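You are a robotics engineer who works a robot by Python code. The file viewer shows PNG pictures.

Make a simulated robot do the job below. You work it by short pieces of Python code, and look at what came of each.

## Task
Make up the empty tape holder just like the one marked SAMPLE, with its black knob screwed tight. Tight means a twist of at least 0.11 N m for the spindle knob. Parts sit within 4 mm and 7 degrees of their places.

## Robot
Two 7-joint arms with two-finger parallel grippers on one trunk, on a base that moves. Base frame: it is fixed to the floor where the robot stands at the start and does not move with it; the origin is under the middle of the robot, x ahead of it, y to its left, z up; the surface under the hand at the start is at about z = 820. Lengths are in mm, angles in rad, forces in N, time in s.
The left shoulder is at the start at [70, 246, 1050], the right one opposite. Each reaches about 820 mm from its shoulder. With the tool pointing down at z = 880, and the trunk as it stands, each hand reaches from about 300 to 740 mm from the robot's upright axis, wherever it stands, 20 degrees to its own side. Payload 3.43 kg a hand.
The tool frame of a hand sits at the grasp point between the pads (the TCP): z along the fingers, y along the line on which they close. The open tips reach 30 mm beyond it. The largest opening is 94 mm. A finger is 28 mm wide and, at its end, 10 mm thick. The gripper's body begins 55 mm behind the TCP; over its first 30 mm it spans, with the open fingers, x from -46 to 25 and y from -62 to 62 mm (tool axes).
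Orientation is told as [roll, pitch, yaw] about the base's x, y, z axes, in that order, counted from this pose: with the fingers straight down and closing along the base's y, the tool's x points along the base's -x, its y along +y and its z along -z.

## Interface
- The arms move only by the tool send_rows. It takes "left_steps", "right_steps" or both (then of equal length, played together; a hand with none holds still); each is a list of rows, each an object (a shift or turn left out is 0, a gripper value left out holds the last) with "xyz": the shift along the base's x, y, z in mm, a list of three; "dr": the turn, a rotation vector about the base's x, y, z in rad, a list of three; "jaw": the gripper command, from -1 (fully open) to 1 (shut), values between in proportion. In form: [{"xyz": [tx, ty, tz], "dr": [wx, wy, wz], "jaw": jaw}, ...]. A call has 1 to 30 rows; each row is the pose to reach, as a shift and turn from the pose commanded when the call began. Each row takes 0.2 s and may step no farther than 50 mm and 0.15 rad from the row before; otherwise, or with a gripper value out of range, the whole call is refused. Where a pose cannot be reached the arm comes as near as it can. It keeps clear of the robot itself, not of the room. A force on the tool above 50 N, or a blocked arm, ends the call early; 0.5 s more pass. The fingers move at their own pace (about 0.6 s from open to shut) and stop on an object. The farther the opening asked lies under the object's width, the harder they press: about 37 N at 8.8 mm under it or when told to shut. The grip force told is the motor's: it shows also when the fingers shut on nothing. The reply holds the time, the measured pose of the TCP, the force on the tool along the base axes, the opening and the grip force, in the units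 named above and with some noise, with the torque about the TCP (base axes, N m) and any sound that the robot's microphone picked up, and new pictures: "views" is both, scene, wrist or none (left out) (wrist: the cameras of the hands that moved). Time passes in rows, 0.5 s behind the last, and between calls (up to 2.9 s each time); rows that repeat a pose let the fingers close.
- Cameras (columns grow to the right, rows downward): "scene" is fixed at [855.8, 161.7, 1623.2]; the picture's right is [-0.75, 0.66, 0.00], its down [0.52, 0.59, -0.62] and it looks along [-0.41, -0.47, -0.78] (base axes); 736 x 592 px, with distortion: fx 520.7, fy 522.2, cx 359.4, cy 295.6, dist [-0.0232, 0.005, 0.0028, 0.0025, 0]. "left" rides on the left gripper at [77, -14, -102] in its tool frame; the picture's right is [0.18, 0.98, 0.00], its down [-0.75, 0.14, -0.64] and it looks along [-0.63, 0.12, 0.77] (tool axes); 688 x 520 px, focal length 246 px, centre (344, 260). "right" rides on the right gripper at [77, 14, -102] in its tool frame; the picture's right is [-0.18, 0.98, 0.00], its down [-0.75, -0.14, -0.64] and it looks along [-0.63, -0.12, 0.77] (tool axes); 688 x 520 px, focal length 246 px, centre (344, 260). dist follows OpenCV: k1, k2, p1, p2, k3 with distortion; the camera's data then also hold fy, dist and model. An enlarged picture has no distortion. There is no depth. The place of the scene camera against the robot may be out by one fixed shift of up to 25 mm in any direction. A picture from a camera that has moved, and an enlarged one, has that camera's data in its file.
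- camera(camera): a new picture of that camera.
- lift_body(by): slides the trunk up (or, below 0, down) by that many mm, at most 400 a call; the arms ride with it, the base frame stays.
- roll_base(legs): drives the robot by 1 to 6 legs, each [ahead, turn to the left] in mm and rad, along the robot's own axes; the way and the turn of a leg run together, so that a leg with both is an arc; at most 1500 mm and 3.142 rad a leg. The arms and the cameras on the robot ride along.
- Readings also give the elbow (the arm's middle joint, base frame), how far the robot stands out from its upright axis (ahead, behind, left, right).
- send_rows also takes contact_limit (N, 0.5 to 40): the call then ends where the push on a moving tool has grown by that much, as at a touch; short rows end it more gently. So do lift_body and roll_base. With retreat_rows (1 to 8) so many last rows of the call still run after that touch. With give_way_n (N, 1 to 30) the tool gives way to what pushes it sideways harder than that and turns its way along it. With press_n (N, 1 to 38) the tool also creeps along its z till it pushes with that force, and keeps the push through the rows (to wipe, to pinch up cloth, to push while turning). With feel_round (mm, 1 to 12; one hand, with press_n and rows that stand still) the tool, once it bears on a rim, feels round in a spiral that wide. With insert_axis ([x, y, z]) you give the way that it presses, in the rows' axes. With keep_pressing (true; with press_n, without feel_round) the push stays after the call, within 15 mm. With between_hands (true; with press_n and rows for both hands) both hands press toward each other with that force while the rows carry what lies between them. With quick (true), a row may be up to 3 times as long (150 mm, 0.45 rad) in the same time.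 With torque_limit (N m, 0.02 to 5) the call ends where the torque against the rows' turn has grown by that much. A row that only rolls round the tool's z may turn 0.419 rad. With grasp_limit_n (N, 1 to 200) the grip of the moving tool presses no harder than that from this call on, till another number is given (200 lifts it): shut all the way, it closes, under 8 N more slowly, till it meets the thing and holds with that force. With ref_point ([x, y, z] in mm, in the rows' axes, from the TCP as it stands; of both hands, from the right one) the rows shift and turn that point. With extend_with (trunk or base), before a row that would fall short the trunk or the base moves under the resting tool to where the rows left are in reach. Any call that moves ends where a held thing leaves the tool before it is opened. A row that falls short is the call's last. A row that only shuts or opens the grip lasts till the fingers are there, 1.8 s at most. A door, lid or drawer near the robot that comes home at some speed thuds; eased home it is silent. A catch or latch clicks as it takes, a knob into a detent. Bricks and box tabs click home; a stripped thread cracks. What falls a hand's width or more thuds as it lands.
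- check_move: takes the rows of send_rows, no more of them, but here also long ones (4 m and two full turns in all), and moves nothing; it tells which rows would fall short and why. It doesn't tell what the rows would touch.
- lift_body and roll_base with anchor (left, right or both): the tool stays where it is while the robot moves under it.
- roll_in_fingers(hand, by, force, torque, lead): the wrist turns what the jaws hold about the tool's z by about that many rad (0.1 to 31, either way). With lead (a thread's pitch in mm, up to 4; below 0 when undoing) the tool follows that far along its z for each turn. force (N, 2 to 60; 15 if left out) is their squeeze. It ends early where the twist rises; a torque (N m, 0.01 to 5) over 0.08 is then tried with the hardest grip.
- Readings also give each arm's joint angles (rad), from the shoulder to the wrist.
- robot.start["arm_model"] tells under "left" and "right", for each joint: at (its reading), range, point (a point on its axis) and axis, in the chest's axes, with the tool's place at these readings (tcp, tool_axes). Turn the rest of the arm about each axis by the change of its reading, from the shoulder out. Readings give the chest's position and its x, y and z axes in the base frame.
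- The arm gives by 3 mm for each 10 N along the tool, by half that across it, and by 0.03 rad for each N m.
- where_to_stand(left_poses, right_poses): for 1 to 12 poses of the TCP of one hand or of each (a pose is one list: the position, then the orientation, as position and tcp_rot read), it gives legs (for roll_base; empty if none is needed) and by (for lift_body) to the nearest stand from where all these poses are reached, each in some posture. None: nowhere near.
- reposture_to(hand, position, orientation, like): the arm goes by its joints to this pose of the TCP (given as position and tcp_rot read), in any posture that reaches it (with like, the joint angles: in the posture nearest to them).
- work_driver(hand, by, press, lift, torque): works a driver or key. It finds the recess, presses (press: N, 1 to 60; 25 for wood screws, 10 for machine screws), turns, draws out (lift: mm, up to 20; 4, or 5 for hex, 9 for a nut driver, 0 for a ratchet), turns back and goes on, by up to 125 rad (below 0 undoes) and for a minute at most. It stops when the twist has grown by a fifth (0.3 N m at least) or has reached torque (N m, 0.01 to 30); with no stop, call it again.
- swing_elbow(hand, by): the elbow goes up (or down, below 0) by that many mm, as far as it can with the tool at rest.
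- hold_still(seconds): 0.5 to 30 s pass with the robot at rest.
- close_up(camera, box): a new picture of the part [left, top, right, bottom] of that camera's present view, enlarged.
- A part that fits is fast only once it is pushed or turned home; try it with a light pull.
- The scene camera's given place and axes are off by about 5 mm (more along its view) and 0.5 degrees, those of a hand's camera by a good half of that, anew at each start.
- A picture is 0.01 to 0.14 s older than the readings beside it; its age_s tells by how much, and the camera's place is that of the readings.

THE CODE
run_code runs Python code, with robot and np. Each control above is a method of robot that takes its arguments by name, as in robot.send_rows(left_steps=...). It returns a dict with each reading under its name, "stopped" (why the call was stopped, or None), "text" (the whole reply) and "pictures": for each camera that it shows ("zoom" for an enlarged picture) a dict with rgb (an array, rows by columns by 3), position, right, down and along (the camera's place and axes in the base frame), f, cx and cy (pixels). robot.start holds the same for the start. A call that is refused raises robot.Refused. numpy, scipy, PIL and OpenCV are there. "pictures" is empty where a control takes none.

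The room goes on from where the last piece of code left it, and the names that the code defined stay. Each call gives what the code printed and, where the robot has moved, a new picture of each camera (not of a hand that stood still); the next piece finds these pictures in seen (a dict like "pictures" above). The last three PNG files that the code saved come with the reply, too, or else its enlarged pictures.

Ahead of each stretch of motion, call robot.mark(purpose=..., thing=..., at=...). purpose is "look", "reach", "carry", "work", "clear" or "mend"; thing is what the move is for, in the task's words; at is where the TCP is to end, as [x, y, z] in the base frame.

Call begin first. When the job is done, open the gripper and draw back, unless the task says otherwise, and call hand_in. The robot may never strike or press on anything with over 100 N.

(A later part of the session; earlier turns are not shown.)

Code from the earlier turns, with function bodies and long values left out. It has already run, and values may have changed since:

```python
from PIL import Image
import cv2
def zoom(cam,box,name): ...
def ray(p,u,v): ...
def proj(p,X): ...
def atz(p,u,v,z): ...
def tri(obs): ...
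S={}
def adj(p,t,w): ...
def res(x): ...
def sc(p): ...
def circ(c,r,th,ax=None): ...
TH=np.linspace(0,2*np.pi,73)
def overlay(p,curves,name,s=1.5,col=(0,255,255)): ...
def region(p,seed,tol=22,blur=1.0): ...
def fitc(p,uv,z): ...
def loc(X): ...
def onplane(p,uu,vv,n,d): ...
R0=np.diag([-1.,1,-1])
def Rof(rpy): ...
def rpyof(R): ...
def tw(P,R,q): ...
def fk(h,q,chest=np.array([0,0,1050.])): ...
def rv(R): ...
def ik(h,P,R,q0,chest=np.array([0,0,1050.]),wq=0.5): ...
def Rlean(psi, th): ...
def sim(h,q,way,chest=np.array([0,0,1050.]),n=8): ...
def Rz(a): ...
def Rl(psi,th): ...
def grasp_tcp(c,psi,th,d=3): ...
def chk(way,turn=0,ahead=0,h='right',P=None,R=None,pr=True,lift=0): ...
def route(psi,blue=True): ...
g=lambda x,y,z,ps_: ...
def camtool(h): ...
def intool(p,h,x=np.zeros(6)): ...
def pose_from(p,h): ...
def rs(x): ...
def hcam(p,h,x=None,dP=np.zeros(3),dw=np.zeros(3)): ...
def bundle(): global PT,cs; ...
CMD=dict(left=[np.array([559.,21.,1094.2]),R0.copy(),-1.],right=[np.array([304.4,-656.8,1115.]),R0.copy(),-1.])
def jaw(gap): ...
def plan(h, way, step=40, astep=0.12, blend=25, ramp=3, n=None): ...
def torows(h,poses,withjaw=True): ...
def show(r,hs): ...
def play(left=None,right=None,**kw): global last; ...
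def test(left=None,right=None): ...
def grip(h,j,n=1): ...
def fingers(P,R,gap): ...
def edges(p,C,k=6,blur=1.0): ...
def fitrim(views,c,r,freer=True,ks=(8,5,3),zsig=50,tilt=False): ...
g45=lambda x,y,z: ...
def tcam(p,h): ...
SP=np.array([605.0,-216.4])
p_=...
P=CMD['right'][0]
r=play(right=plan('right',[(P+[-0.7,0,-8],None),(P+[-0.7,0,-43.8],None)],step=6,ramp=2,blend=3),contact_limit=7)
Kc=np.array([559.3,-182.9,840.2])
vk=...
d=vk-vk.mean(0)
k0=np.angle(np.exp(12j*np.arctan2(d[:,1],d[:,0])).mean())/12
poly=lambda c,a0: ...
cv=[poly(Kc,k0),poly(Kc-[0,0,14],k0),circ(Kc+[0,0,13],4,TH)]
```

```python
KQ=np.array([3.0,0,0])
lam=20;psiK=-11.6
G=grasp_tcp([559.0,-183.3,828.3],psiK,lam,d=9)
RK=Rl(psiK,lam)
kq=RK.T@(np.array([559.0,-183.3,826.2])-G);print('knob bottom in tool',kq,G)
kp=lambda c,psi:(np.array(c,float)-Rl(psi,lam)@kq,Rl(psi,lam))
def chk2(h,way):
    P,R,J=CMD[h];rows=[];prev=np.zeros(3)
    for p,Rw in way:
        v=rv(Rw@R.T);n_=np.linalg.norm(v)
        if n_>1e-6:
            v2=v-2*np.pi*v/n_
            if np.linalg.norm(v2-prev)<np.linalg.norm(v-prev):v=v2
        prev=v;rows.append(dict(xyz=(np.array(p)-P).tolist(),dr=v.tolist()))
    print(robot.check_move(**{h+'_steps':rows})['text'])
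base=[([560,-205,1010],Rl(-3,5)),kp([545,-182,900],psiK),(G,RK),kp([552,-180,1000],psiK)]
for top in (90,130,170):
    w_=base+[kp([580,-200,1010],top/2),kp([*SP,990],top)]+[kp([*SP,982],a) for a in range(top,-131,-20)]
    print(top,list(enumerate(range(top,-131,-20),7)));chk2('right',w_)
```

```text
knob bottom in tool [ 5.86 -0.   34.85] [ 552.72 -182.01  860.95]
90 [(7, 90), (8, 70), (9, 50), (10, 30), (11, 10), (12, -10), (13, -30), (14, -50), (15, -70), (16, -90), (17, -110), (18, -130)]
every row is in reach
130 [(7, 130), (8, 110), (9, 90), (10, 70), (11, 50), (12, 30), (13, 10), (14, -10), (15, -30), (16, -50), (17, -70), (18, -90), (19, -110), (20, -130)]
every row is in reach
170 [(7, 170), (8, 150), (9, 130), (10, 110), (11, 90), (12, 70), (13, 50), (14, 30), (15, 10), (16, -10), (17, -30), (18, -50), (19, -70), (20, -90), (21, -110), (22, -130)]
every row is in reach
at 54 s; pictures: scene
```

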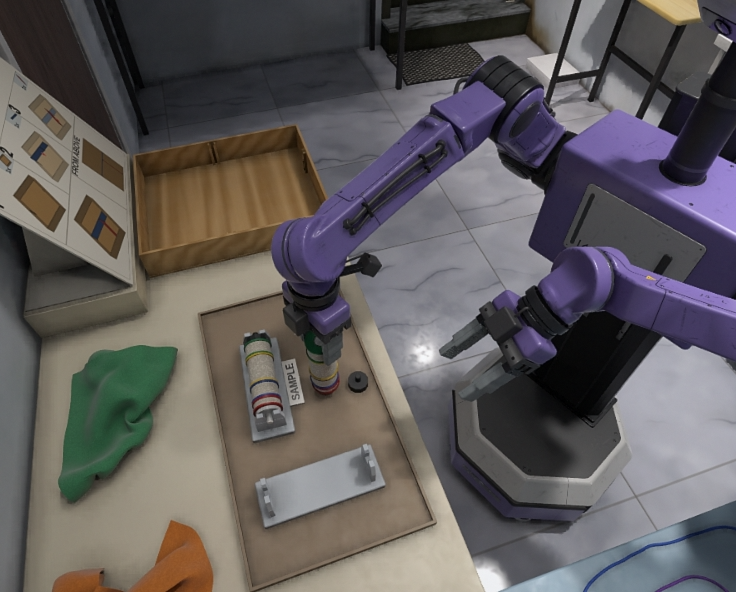

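```python
def boxpts(lo,hi,st_=5):
    ax=[np.linspace(a,b,max(2,int((b-a)/st_)+1)) for a,b in zip(lo,hi)]
    Q=np.stack(np.meshgrid(*ax),-1).reshape(-1,3)
    return Q[((Q==lo)|(Q==hi)).any(1)]
def cyl(r_,z0,z1):return np.vstack([circ([0,0,z],r_,TH[::2]) for z in np.linspace(z0,z1,8)])
def handpts(h,gap):
    s=-1 if h=='left' else 1;g2=gap/2
    return np.vstack([boxpts([-14,g2,8],[14,g2+10,30]),boxpts([-14,-g2-10,8],[14,-g2,30]),boxpts([-15,g2,-55],[15,g2+16,8]),boxpts([-15,-g2-16,-55],[15,-g2,8]),boxpts([-25,-62,-105],[25,62,-55]),boxpts([-46,-20,-100],[-25,20,-55]),cyl(40,-135,-105),cyl(55,-230,-140),boxpts([75,s*17-18,-135],[110,s*17+18,-98])])
from scipy.spatial import cKDTree
def clear(h,poses,gap=None):
    o='left' if h=='right' else 'right';tr=cKDTree(tw(CMD[o][0],CMD[o][1],handpts(o,60)));out=[]
    for P,R,J in poses:
        Q=tw(P,R,handpts(h,gap or (1-J)*47));rr=np.linalg.norm(Q[:,:2]-SP,axis=1)
        d1=np.hypot(np.maximum(rr-24.5,0),np.maximum(Q[:,2]-972,0)).min();d2=np.hypot(np.maximum(rr-3,0),np.maximum(Q[:,2]-984,0)).min()
        out.append([min(d1,d2),Q[:,2].min(),tr.query(Q)[0].min()])
    return np.array(out).round(1)
J0=CMD['right'][2];CMD['right'][2]=jaw(62)
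p_=plan('right',[([560,-214,1000],Rl(-2,6),jaw(62)),([538,-190,975],Rl(-8,16),jaw(54)),(G+[-6,1,45],RK,jaw(47)),(G+[0,0,20],RK),(G,RK)],step=28,blend=16,ramp=4)
print(clear('right',p_));CMD['right'][2]=J0
if clear('right',p_)[:,0].min()>5 and test(right=p_):
    robot.mark(purpose='clear',thing='green tape roll',at=[560,-214,1000])
    r=play(right=grip('right',jaw(62)))
    robot.mark(purpose='reach',thing='black knob',at=G.round().tolist())
    r=play(right=p_)
    S['v16r']=zoom('right',[270,130,420,250],'b.png')
    S['v16s']=zoom('scene',[285,315,395,403],'a.png')
    up_t=RK.T@[0,0,1.]
    def kn_t(q,a0=0):
        e1=np.cross([0,1,0],up_t);e2=np.array([0,1,0.]);th=np.pi/12+a0+np.arange(13)*np.pi/6
        ring=lambda r_,t:r_*(np.outer(np.cos(t),e1)+np.outer(np.sin(t),e2))
        return [q+ring(18,th),q+14*up_t+ring(18,th),q+27.5*up_t+ring(4,TH)]
    overlay(tcam(S['v16r'],'right'),kn_t(kq),'b.png',1.2)
```

```text
[[  6.5 953.5 114.1]
 [  6.1 956.9 108.3]
 [  8.1 962.6 100.5]
 [ 15.1 963.8  88.6]
 [ 19.6 951.1  66.2]
 [ 23.1 932.3  49.2]
 [ 20.2 907.1  42.7]
 [ 17.1 881.5  36.8]
 [ 12.1 858.7  41.7]
 [  9.7 842.2  43.9]
 [  9.4 831.9  43.1]
 [  9.4 828.   42.9]]
every row is in reach
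t 54.6 stopped None ['left_mean force: [-0.03, -0.05, -0.19]', 'right_mean force: [-0.41, -0.08, 0.35]', "right joints allow a turn about the tool's z of: [1.396, -4.887]"]
right P [605.4, -216.4, 980.9] cmd [ 605.6 -216.6  982.2] rerr [-3. -2. -1.] F [-0.2, -0.4, 0.3] T [0.02, -0.04, 0.02] gap 62.4 0.0 q [2.433, -0.161, -0.126, 1.192, 0.646, -1.491, 0.375] el [277.8, -201.4, 1247.1]
t 57.4 stopped None ["right joints allow a turn about the tool's z of: [0.175, -4.712]"]
right P [552.9, -182.2, 860.6] cmd [ 552.72 -182.01  860.95] rerr [-1.  2.  2.] F [-1.2, 0.6, 0.3] T [-0.01, -0.02, -0.02] gap 47.2 0.1 q [2.574, -0.251, 0.058, 1.84, 0.223, -0.456, 0.438] el [242.8, -172.9, 1271.2]
at 57 s; pictures: scene, right, a.png, b.png
```

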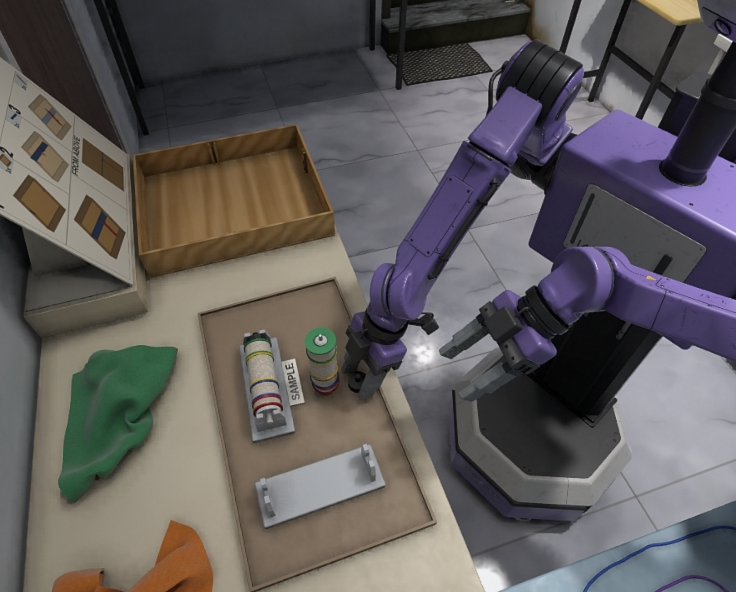

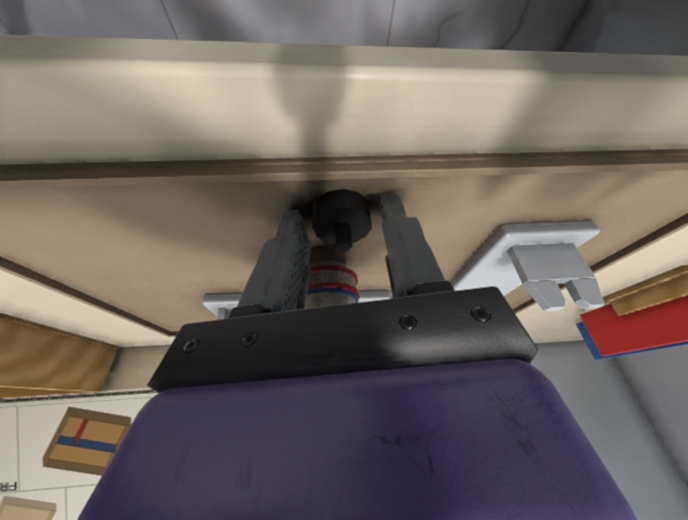

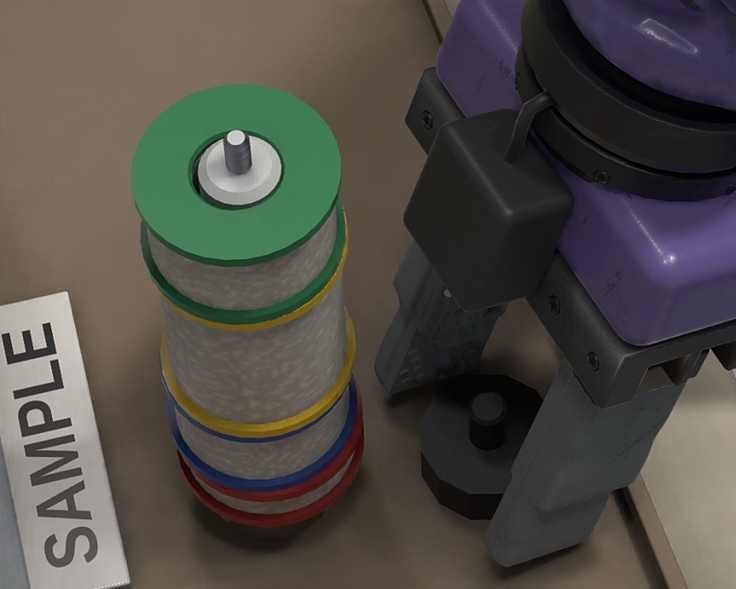

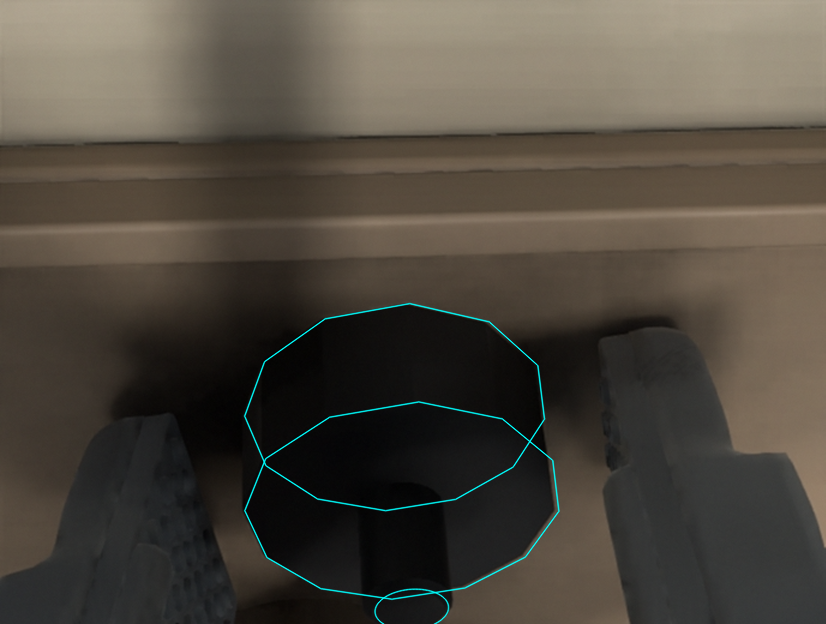

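```python
print('stud',atz(sc(S['v16s']),235.5,137,984),atz(sc(S['sp']),222,76,984),fitrim([sc(S['v16s'])],[605,-216.4,971.5],23.9,zsig=.01))
r=play(right=grip('right',1),grasp_limit_n=25)
psi0=130
robot.mark(purpose='carry',thing='black knob',at=kp([*SP,982],psi0)[0].round().tolist())
p_=plan('right',[kp([554,-181,880],psiK),kp([549,-180,985],psiK+8),kp([575,-197,1010],55),kp([*SP,1005],psi0-3),kp([*SP,989],psi0)],step=34,astep=.14,blend=18,ramp=3)
print(len(p_));c_=clear('right',p_,35);print(c_.min(0))
print(clear('right',[(*kp([*SP,981],a),1) for a in range(130,-131,-20)],35).T)
if abs(r['right_finger_gap']-34.5)<1 and c_[:,0].min()>5 and test(right=p_):
    r=play(right=p_)
    S['v17s']=zoom('scene',[275,295,375,375],'a.png')
    S['v17r']=zoom('right',[270,130,420,260],'b.png')
    S['v17l']=zoom('left',[180,195,270,263],'c.png')
```

```text
stud [ 605.05 -216.2   984.  ] [ 604.81 -216.58  984.  ] (array([ 605.89, -216.27,  971.5 ,   23.91,    0.  ,   -0.  ]), 117)
t 58.2 stopped None ['left_mean force: [-0.1, 0.18, 0.22]', 'right_mean force: [-0.21, 0.38, 0.53]', "right joints allow a turn about the tool's z of: [0.175, -4.712]"]
right P [553.1, -182.2, 860.3] cmd [ 552.72 -182.01  860.95] rerr [-1.  4.  4.] F [-0.5, -0.7, 0.2] T [0.0, 0.02, -0.03] gap 34.1 22.0 q [2.573, -0.251, 0.058, 1.838, 0.223, -0.456, 0.438] el [248.4, -171.4, 1271.9]
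25
[ 10.  834.5  34.1]
[[ 10.8  10.8  10.8  10.8  10.8  10.8  10.8  10.8  10.8  10.8  10.8  10.8  10.8  10.8]
 [982.8 982.8 982.8 982.8 982.8 982.8 982.8 982.8 982.8 982.8 982.8 982.8 982.8 982.8]
 [158.1 153.6 146.5 142.4 137.1 128.4 113.8  87.6  62.6  63.7  80.8 115.4 110.9 120.6]]
every row is in reach
t 63.7 stopped None ["right joints allow a turn about the tool's z of: [4.538, -2.443]"]
right P [609.5, -221.7, 1021.8] cmd [ 609.12 -221.31 1023.75] rerr [ 4.  5. -2.] F [0.5, -0.4, 0.1] T [-0.04, -0.05, 0.01] gap 34.1 21.9 q [2.135, 0.319, 0.703, 0.759, 0.321, -2.154, -1.297] el [323.1, -321.0, 1180.9]
at 64 s; pictures: scene, right, a.png, b.png, c.png
```

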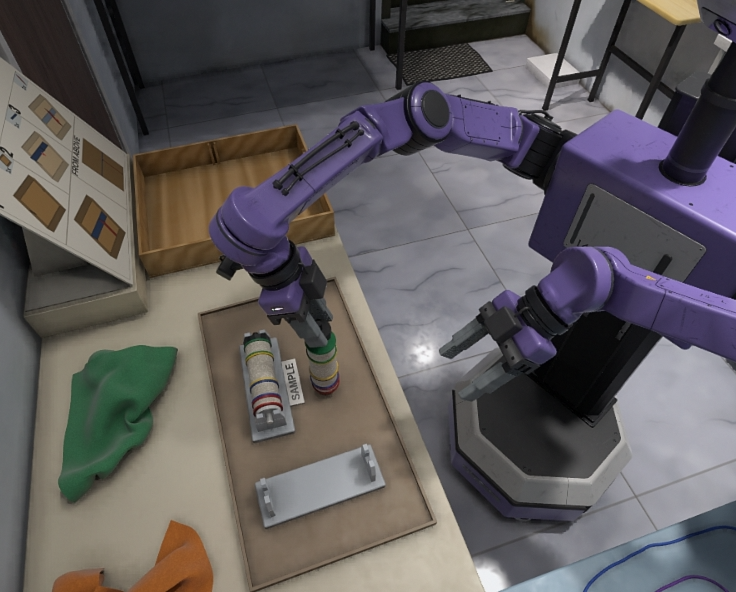

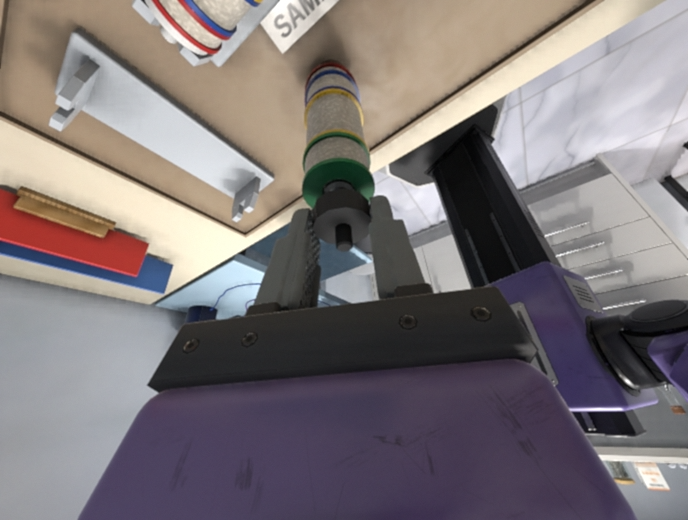

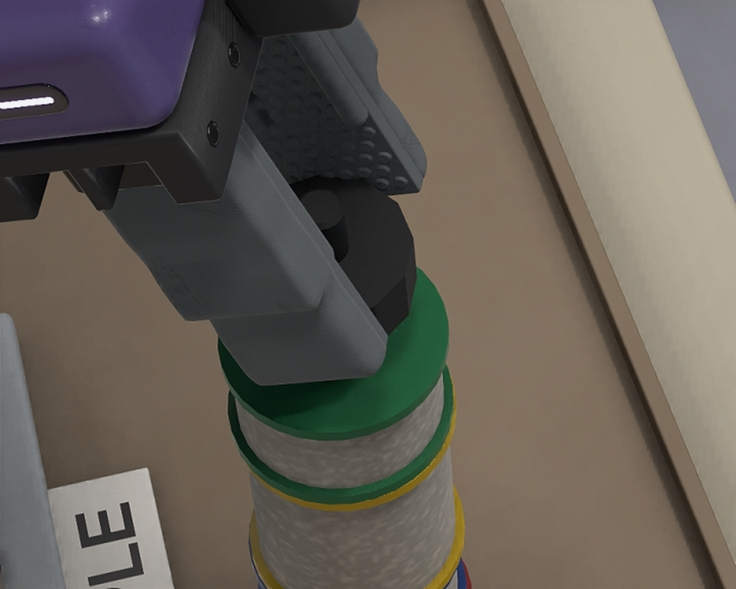

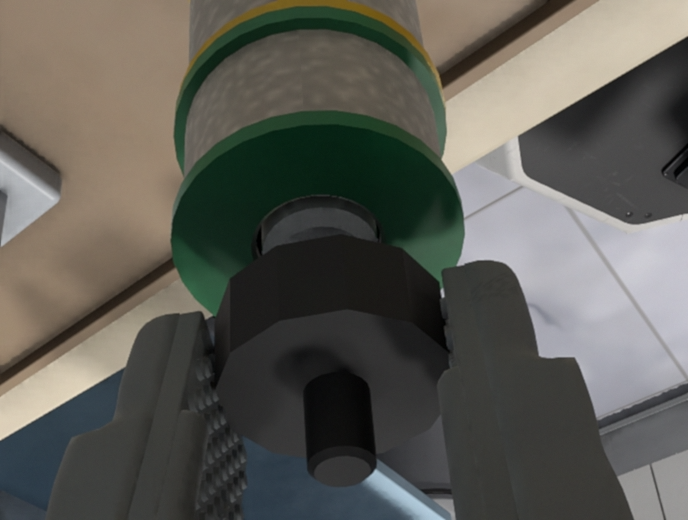

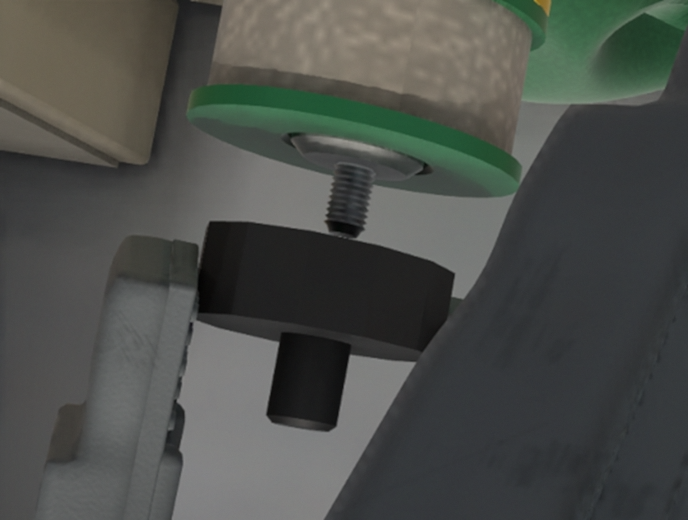

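```python
pL=hcam(S['v17l'],'left');pR=hcam(S['v17r'],'right');pS=sc(S['v17s'])
stud=tri([(pL,343,235),(sc(S['v16s']),235.5,137)]);pin=tri([(pL,301,426),(pS,322,207)])
print(stud,pin,pin[0]-stud[0]);print(tri([(pR,342,471),(pS,322,207)]),tri([(pR,342,471),(pL,301,426)]))
print('rod',fitrim([sc(S['v16s']),pR],[605.1,-216.1,971.6],9.5),'green',fitrim([sc(S['v16s']),pR],[605.9,-216.3,971.5],23.9),fitrim([sc(S['v16s']),pL],[605.9,-216.3,971.5],23.9))
print(pose_from(S['v17r'],'right')[0])
a0=np.radians(psi0+15)
kc=pin[0]-[0,0,27.5]
cv=[poly(kc,a0),poly(kc+[0,0,14],a0),circ(kc+[0,0,27.5],4,TH),circ(stud[0]-[0,0,12.4],9.5,TH),np.array([stud[0]-[0,0,30],stud[0]+[0,0,40]])]
overlay(pS,cv,'a.png',1.2);overlay(pR,cv,'b.png',1.2);overlay(pL,cv,'c.png',1.2)
```

```text
(array([ 605.7, -215.2,  985.7]), [0.0, 0.0]) (array([ 605.3, -216.1, 1016.3]), [0.0, 0.0]) [-0.4 -0.9 30.6]
(array([ 604.5, -217.1, 1014.6]), [0.1, 0.1]) (array([ 605.8, -217.8, 1015.9]), [0.9, 0.9])
rod (array([ 605.02, -216.09,  971.16,    9.5 ,   -0.  ,    0.  ]), 125) green (array([ 605.39, -216.65,  970.88,   23.82,   -0.  ,    0.  ]), 132) (array([ 606.26, -215.72,  972.5 ,   23.89,   -0.  ,    0.  ]), 225)
[ 608.75 -222.73 1021.98]
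at 64 s; pictures: a.png, b.png, c.png
```

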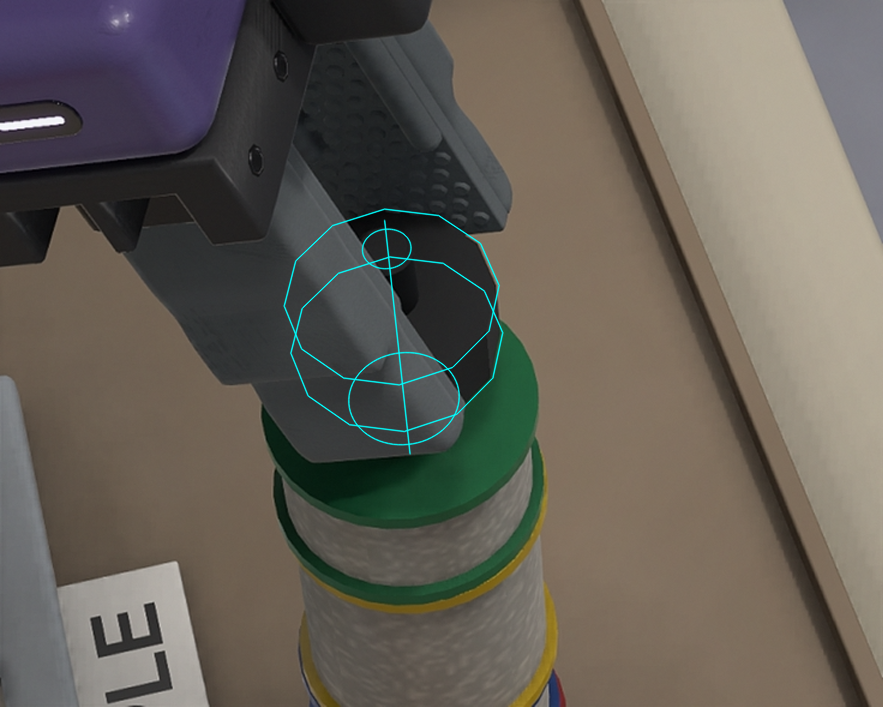

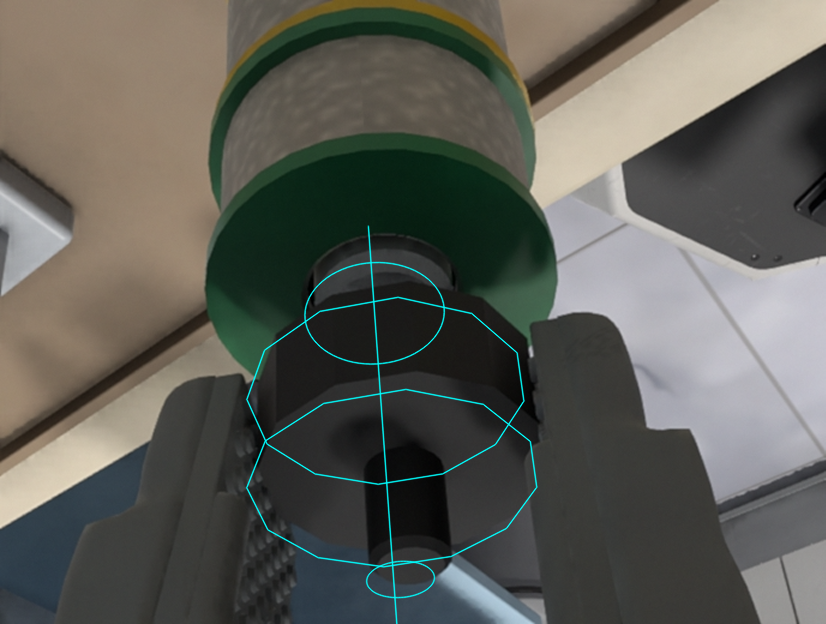

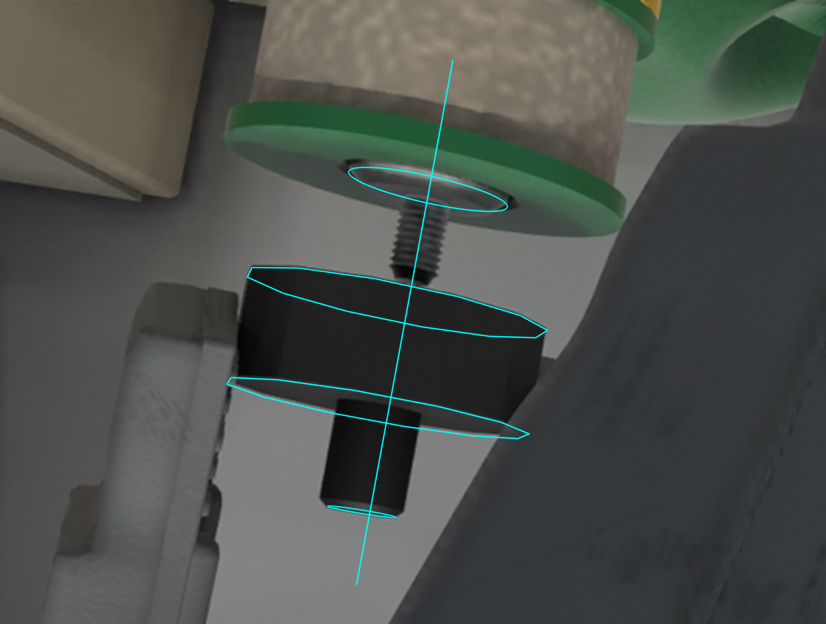

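```python
P=CMD['right'][0].copy();R=CMD['right'][1].copy();P17=P.copy()
p_=[(P+[0.45,0.95,-0.5],R,1.)]+[(P+[0.45,0.95,-z],R,1.) for z in np.arange(1.3,10.5,.8)]
r=play(right=p_,contact_limit=3)
print(r['text'])
S['v18l']=zoom('left',[180,195,270,263],'c.png')
S['v18s']=zoom('scene',[275,295,375,375],'a.png')
S['v18r']=zoom('right',[270,130,420,260],'b.png')
```

```text
t 66.4 stopped None ["right joints allow a turn about the tool's z of: [4.538, -2.443]"]
right P [610.7, -220.8, 1014.4] cmd [ 609.57 -220.36 1013.65] rerr [ 2.  1. -6.] F [-0.2, -0.1, -0.2] T [-0.03, 0.02, 0.02] gap 34.1 21.8 q [2.129, 0.325, 0.698, 0.782, 0.3, -2.115, -1.316] el [321.7, -322.5, 1177.6]
clock: 66.4
left_position: [494.1, -24.9, 1017.7]
left_tcp_rot: [0.002, -0.785, -0.442]
left_wrist_force: [-0.3, 0.6, 0.3]
left_ft_torque: [0.01, 0.03, -0.01]
left_finger_gap: 60.0
left_grasp_force: 0.1
left_joint angles: [2.206, 0.482, 1.286, 2.026, -1.484, -1.187, 1.592]
left_elbow: [289.8, 357.0, 1200.1]
right_position: [610.7, -220.8, 1014.4]
right_tcp_rot: [-0.001, -0.351, 2.263]
right_wrist_force: [-0.2, -0.1, -0.2]
right_ft_torque: [-0.03, 0.02, 0.02]
right_finger_gap: 34.1
right_grasp_force: 21.8
right_joint angles: [2.129, 0.325, 0.698, 0.782, 0.3, -2.115, -1.316]
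right_elbow: [321.7, -322.5, 1177.6]
right joints allow a turn about the tool's z of: [4.538, -2.443]
trunk travel left (down, up): [-630.0, 210.0]
robot x, y, heading: [0.2, 2.0, 0.002]
stands out: [715.0, 272.0, 422.0, 394.0]
chest position: [-0.7, -0.4, 1050.0]
chest axes: [[1.0, 0.0, -0.0002], [0.0, 1.0, 0.0], [0.0002, 0.0, 1.0]]
at 66 s; pictures: scene, right, c.png, a.png, b.png
```

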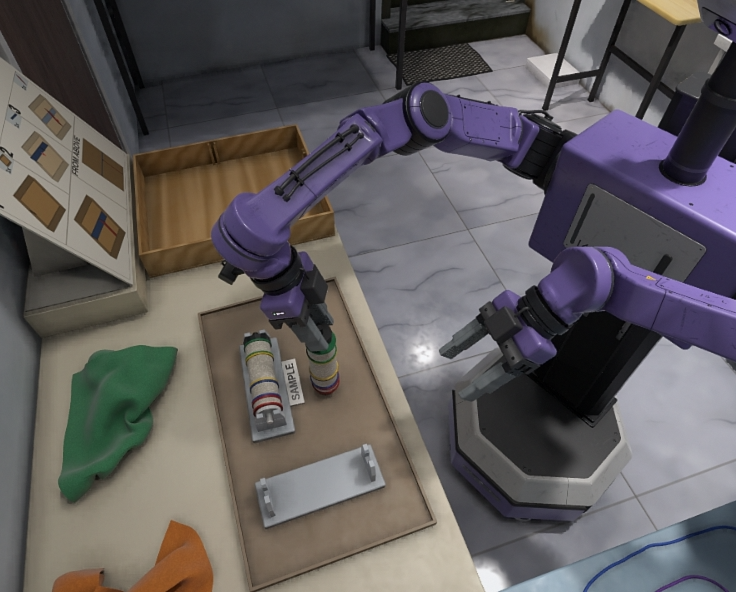

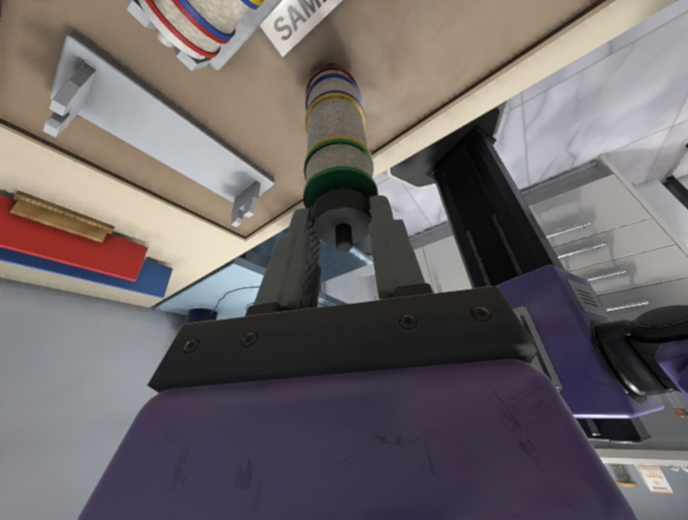

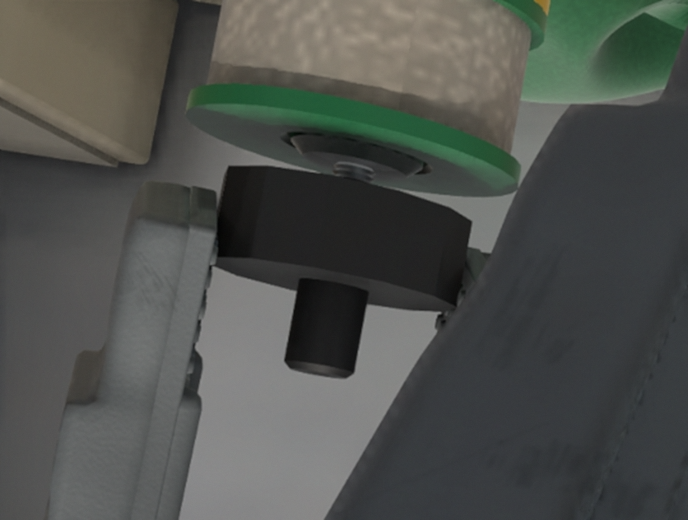

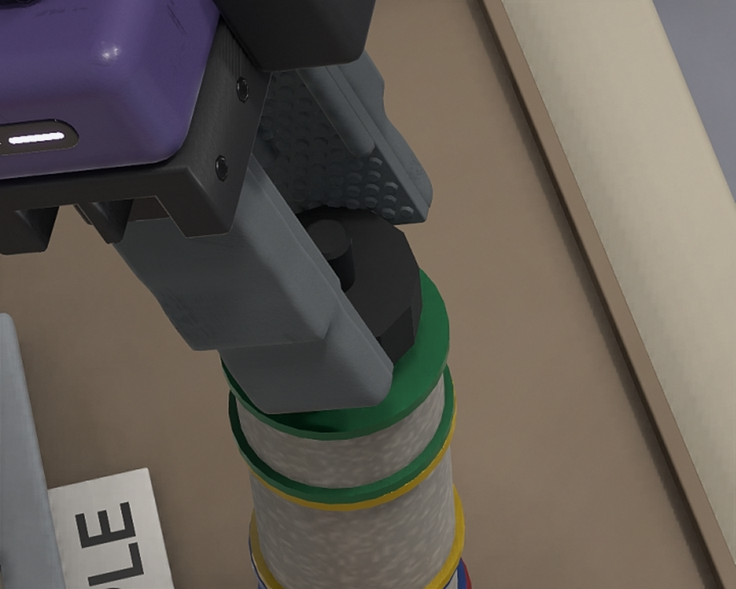

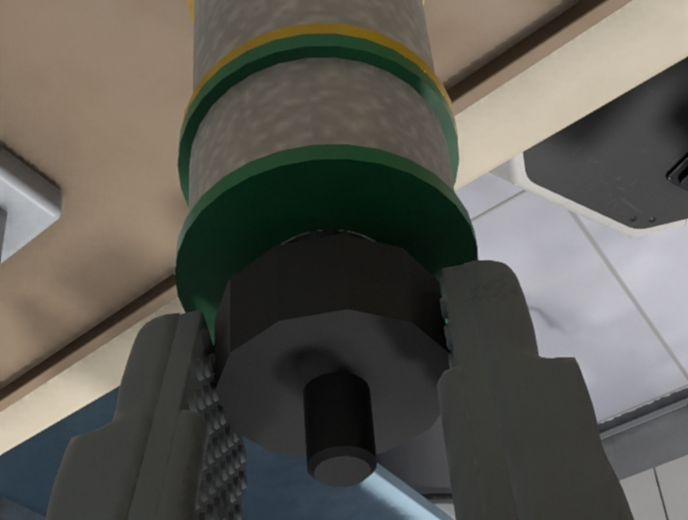

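```python
pLfix=pL
def lfix(p):
    q=dict(p)
    for k in('position','right','down','along'):q[k]=pLfix[k]
    return q
print(tri([(lfix(S['v18l']),320,373),(sc(S['v18s']),329,237)])[0]-stud[0])
P=CMD['right'][0].copy();R=CMD['right'][1].copy()
p_=[(P+[0,0,-z],R,1.) for z in np.arange(.6,6.1,.6)]
r=play(right=p_,contact_limit=3)
S['v19l']=zoom('left',[180,195,270,263],'c.png')
S['v19s']=zoom('scene',[275,295,375,375],'a.png')
S['v19r']=zoom('right',[270,40,420,260],'b.png')
```

```text
[-0.2  0.7 22.1]
t 67.9 stopped stopped in row 5 (right hand): the force on the tool changed by as much as was asked; the commanded pose now lies on the row's line, as far along as the tool got ["right joints allow a turn about the tool's z of: [4.538, -2.443]", "stopped in row 5 (right hand): the force on the tool changed by as much as was asked; the commanded pose now lies on the row's line, as far along as the tool got"]
right P [609.2, -221.5, 1013.0] cmd [ 609.57 -220.36 1007.65] rerr [ 2.  1. -6.] F [-0.6, -0.7, 1.0] T [-0.07, 0.03, 0.03] gap 34.1 22.1 q [2.128, 0.323, 0.696, 0.782, 0.298, -2.115, -1.318] el [321.7, -322.5, 1177.6]
at 68 s; pictures: scene, c.png, a.png, b.png
```

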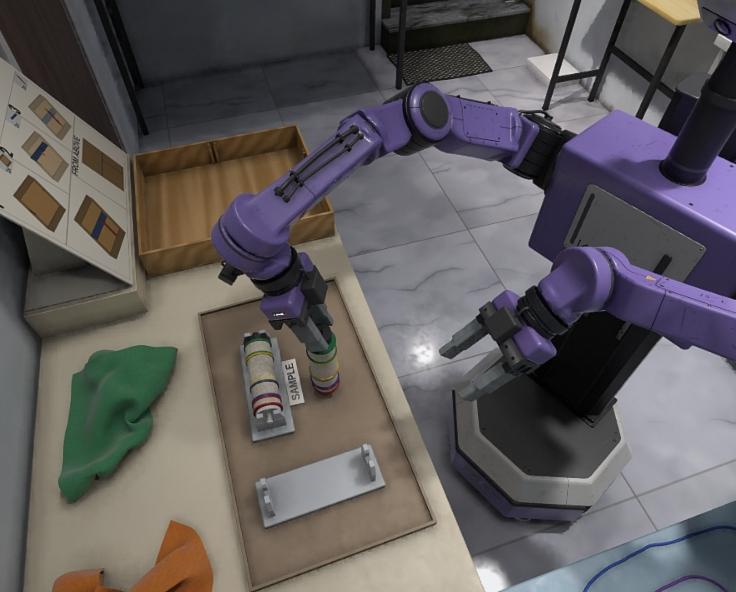

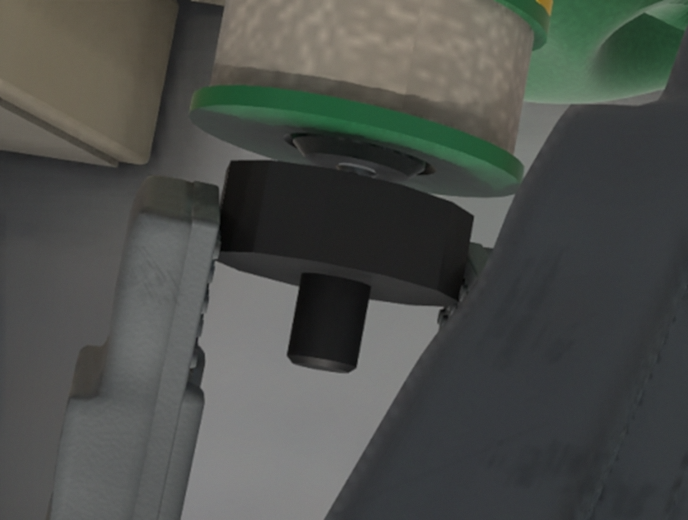

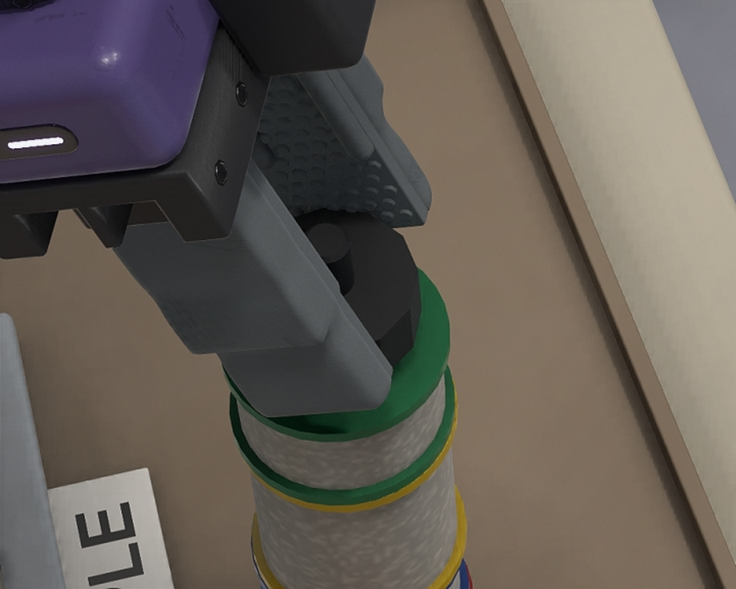

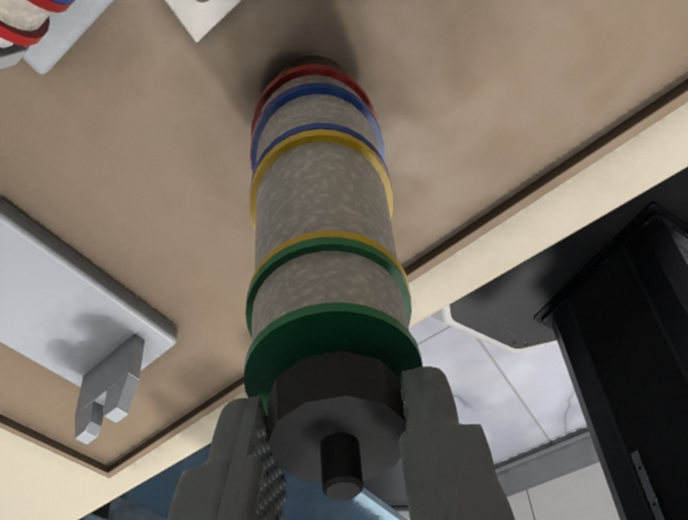

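```python
CMD['right'][0]=np.array([609.57,-220.36,1012.7])
def turnposes(h,c,ang,dz,pre=0,step=.14,shift=(0,0)):
    P,R,J=CMD[h];n=int(np.ceil(abs(ang)/step))+1
    v=np.ones(n);v[0]=v[-1]=.5;s=np.cumsum(v)/v.sum();c=np.array([c[0],c[1],P[2]])
    return [(c+Rz(ang*t)@(P-c)+[shift[0]*t,shift[1]*t,dz*t+pre*min(1,(i+1)/2)],Rz(ang*t)@R,J) for i,t in enumerate(s)]
def torows(h,poses):
    P,R,J=CMD[h];rows=[];prev=np.zeros(3)
    chg=any(abs(p[2]-J)>1e-6 for p in poses)
    for p in poses:
        v=rv(p[1]@R.T);n_=np.linalg.norm(v)
        if n_>1e-6:
            v2=v-2*np.pi*v/n_
            if np.linalg.norm(v2-prev)<np.linalg.norm(v-prev):v=v2
        prev=v;d=dict(xyz=(p[0]-P).round(3).tolist(),dr=v.round(5).tolist())
        if chg:d['jaw']=round(p[2],4)
        rows.append(d)
    return rows
kc=CMD['right'][0]+CMD['right'][1]@kq;print(kc)
p_=turnposes('right',kc,np.radians(-220),-0.6,pre=-1.0,shift=(-0.3,-0.6))
robot.mark(purpose='work',thing='black knob',at=p_[-1][0].round().tolist())
print(len(p_))
if test(right=p_):
    Rb=CMD['right'][1].copy()
    r=play(right=p_,contact_limit=10)
    S['v20l']=zoom('left',[180,195,270,263],'c.png')
    S['v20s']=zoom('scene',[270,305,390,401],'a.png')
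    S['v20r']=zoom('right',[270,130,420,260],'b.png')
```

```text
[ 605.45 -215.45  977.95]
29
every row is in reach
t 74.2 stopped None ["right joints allow a turn about the tool's z of: [0.524, -6.283]"]
right P [604.4, -209.2, 1012.6] cmd [ 605.15 -209.64 1011.1 ] rerr [-5. -4. -1.] F [-0.4, 0.2, 2.8] T [-0.1, 0.0, 0.01] gap 34.1 21.5 q [2.438, -0.244, -0.033, 1.112, 0.34, -1.628, 2.224] el [274.3, -176.0, 1244.8]
at 74 s; pictures: scene, right, c.png, a.png, b.png
```

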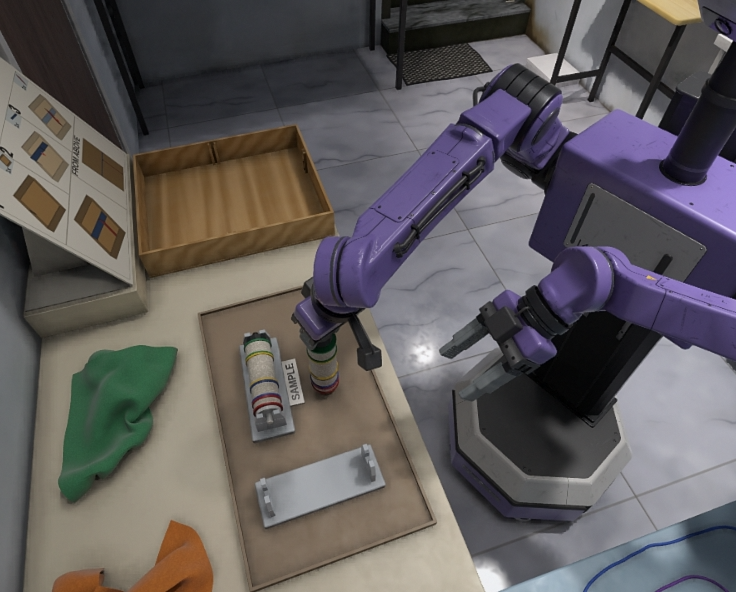

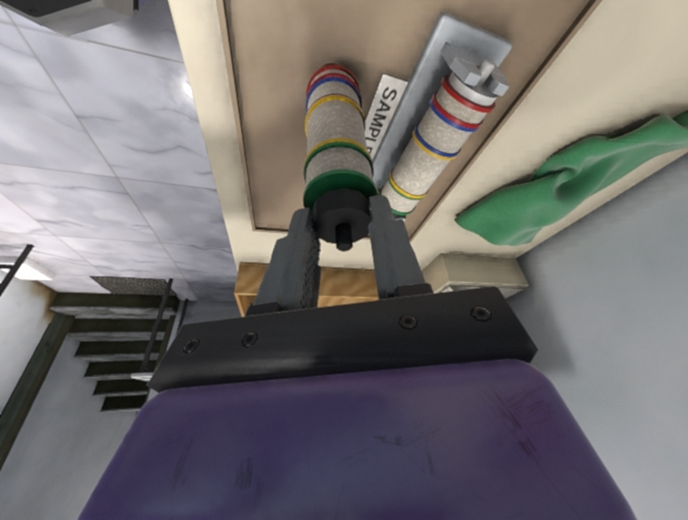

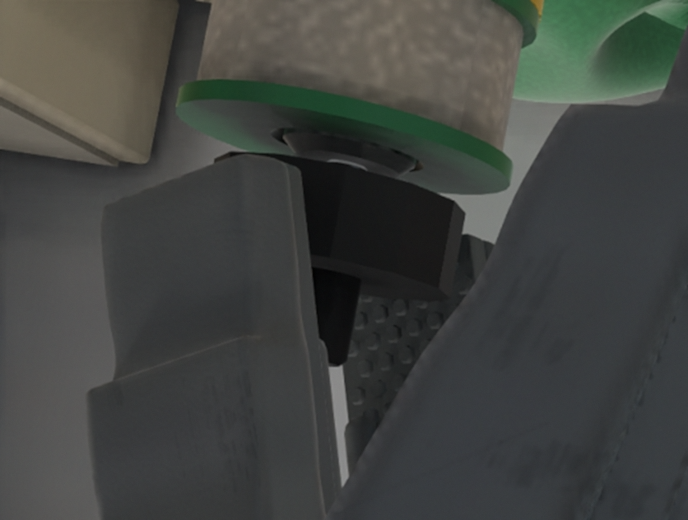

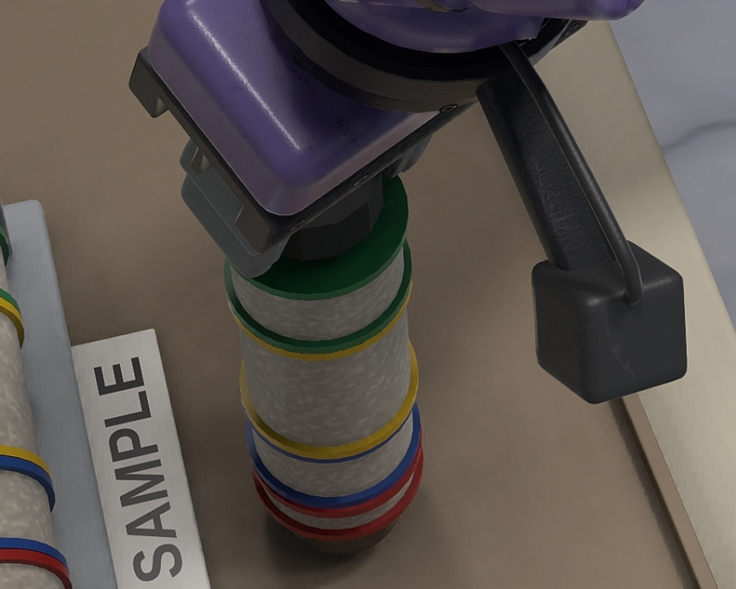

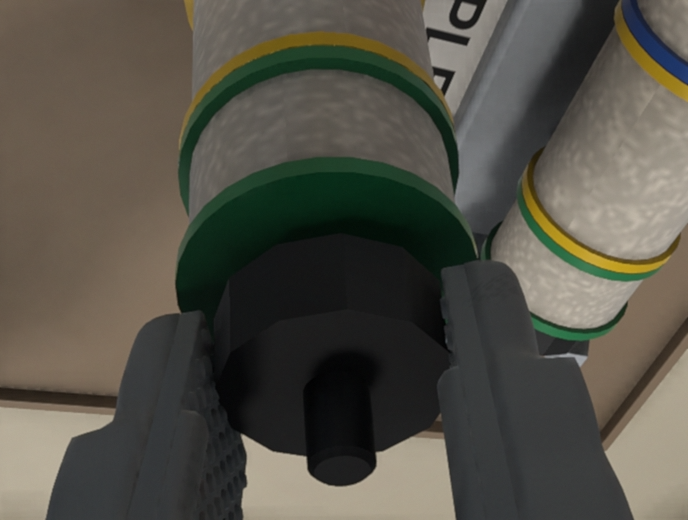

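```python
def unroll(p,c,z0,z1,a0,a1,r_=21.9):
    A_=np.radians(np.arange(a0,a1,.5));Z=np.arange(z1,z0,-.2)
    X=np.stack([c[0]+r_*np.cos(A_)[None]+0*Z[:,None],c[1]+r_*np.sin(A_)[None]+0*Z[:,None],Z[:,None]+0*A_[None]],-1)
    uv=proj(p,X.reshape(-1,3)).reshape(len(Z),len(A_),2).astype(np.float32)
    im=cv2.remap(p['rgb'].mean(2).astype(np.float32),uv[...,0],uv[...,1],cv2.INTER_LINEAR)
    return cv2.GaussianBlur(im,(0,0),1.5)/cv2.GaussianBlur(im,(0,0),8)-1
def spin(pa,pb,c=(605.3,-216.3)):
    a=unroll(sc(pa),c,900,932,0,112);b=unroll(sc(pb),c,902,930,36,76)
    m=cv2.matchTemplate(a,b,cv2.TM_CCOEFF_NORMED);i=np.unravel_index(m.argmax(),m.shape)
    return 'turned %.1f deg, match %.2f, dz %.1f'%(36-i[1]*.5,m.max(),(i[0]-10)*.2)
print(spin(S['v16s'],S['v19s']),'|',spin(S['v16s'],S['v20s']))
Image.fromarray(np.hstack([S['v19l']['rgb'][:400,150:560],S['v20l']['rgb'][:400,150:560]])).resize((1230,600)).save('a.png')
```

```text
turned -36.0 deg, match 0.19, dz 0.4 | turned -29.5 deg, match 0.95, dz 1.8
at 74 s; pictures: a.png
```

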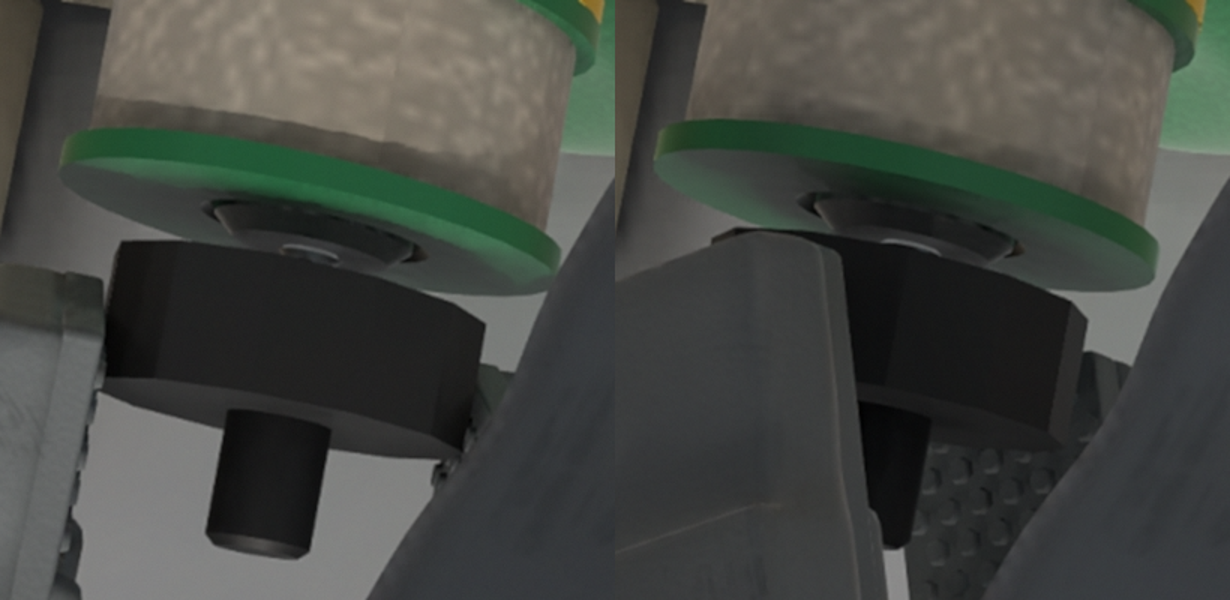

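```python
def chain(h,*makers):
    keep=[CMD[h][0].copy(),CMD[h][1].copy(),CMD[h][2]];out=[]
    for m in makers:
        p=m();out+=p;CMD[h]=[p[-1][0].copy(),p[-1][1].copy(),p[-1][2]]
    CMD[h]=keep;return out
def rollp(h,deg,step=.4):return turnposes(h,CMD[h][0],np.radians(deg),0,step=step)
KV=np.array([605.3,-216.2,1007.8])
p_=chain('right',lambda:grip('right',jaw(46),2),lambda:plan('right',[(KV,Rl(-90,0))],n=4,ramp=1),lambda:rollp('right',330))
p2=chain('right',lambda:p_,lambda:rollp('right',-300,step=1.))
print(len(p_),len(p2),clear('right',p_).min(0))
robot.mark(purpose='work',thing='black knob',at=KV.round().tolist())
if test(right=p2):
    r=play(right=p_)
    S['v21l']=zoom('left',[180,195,270,263],'c.png')
    S['v21s']=zoom('scene',[270,305,390,401],'a.png')
    S['v21r']=zoom('right',[270,140,420,270],'b.png')
    print(spin(S['v20s'],S['v21s']))
    up_t=np.array([0,0,-1.]);overlay(tcam(S['v21r'],'right'),kn_t(np.array([0,0,31.])),'b.png',1.2)
```

```text
22 29 [  5.6 977.5 104. ]
every row is in reach
t 79.2 stopped None ["right joints allow a turn about the tool's z of: [6.283, -0.698]"]
right P [605.3, -215.2, 1008.3] cmd [ 605.3 -216.2 1007.8] rerr [-5. -2.  3.] F [0.2, -0.1, 0.2] T [0.03, 0.02, 0.03] gap 46.1 0.0 q [1.957, 0.553, 1.37, 1.15, -0.552, -2.119, -2.882] el [311.2, -372.4, 1141.5]
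turned -1.0 deg, match 0.95, dz -0.2
at 79 s; pictures: scene, right, c.png, a.png, b.png
```

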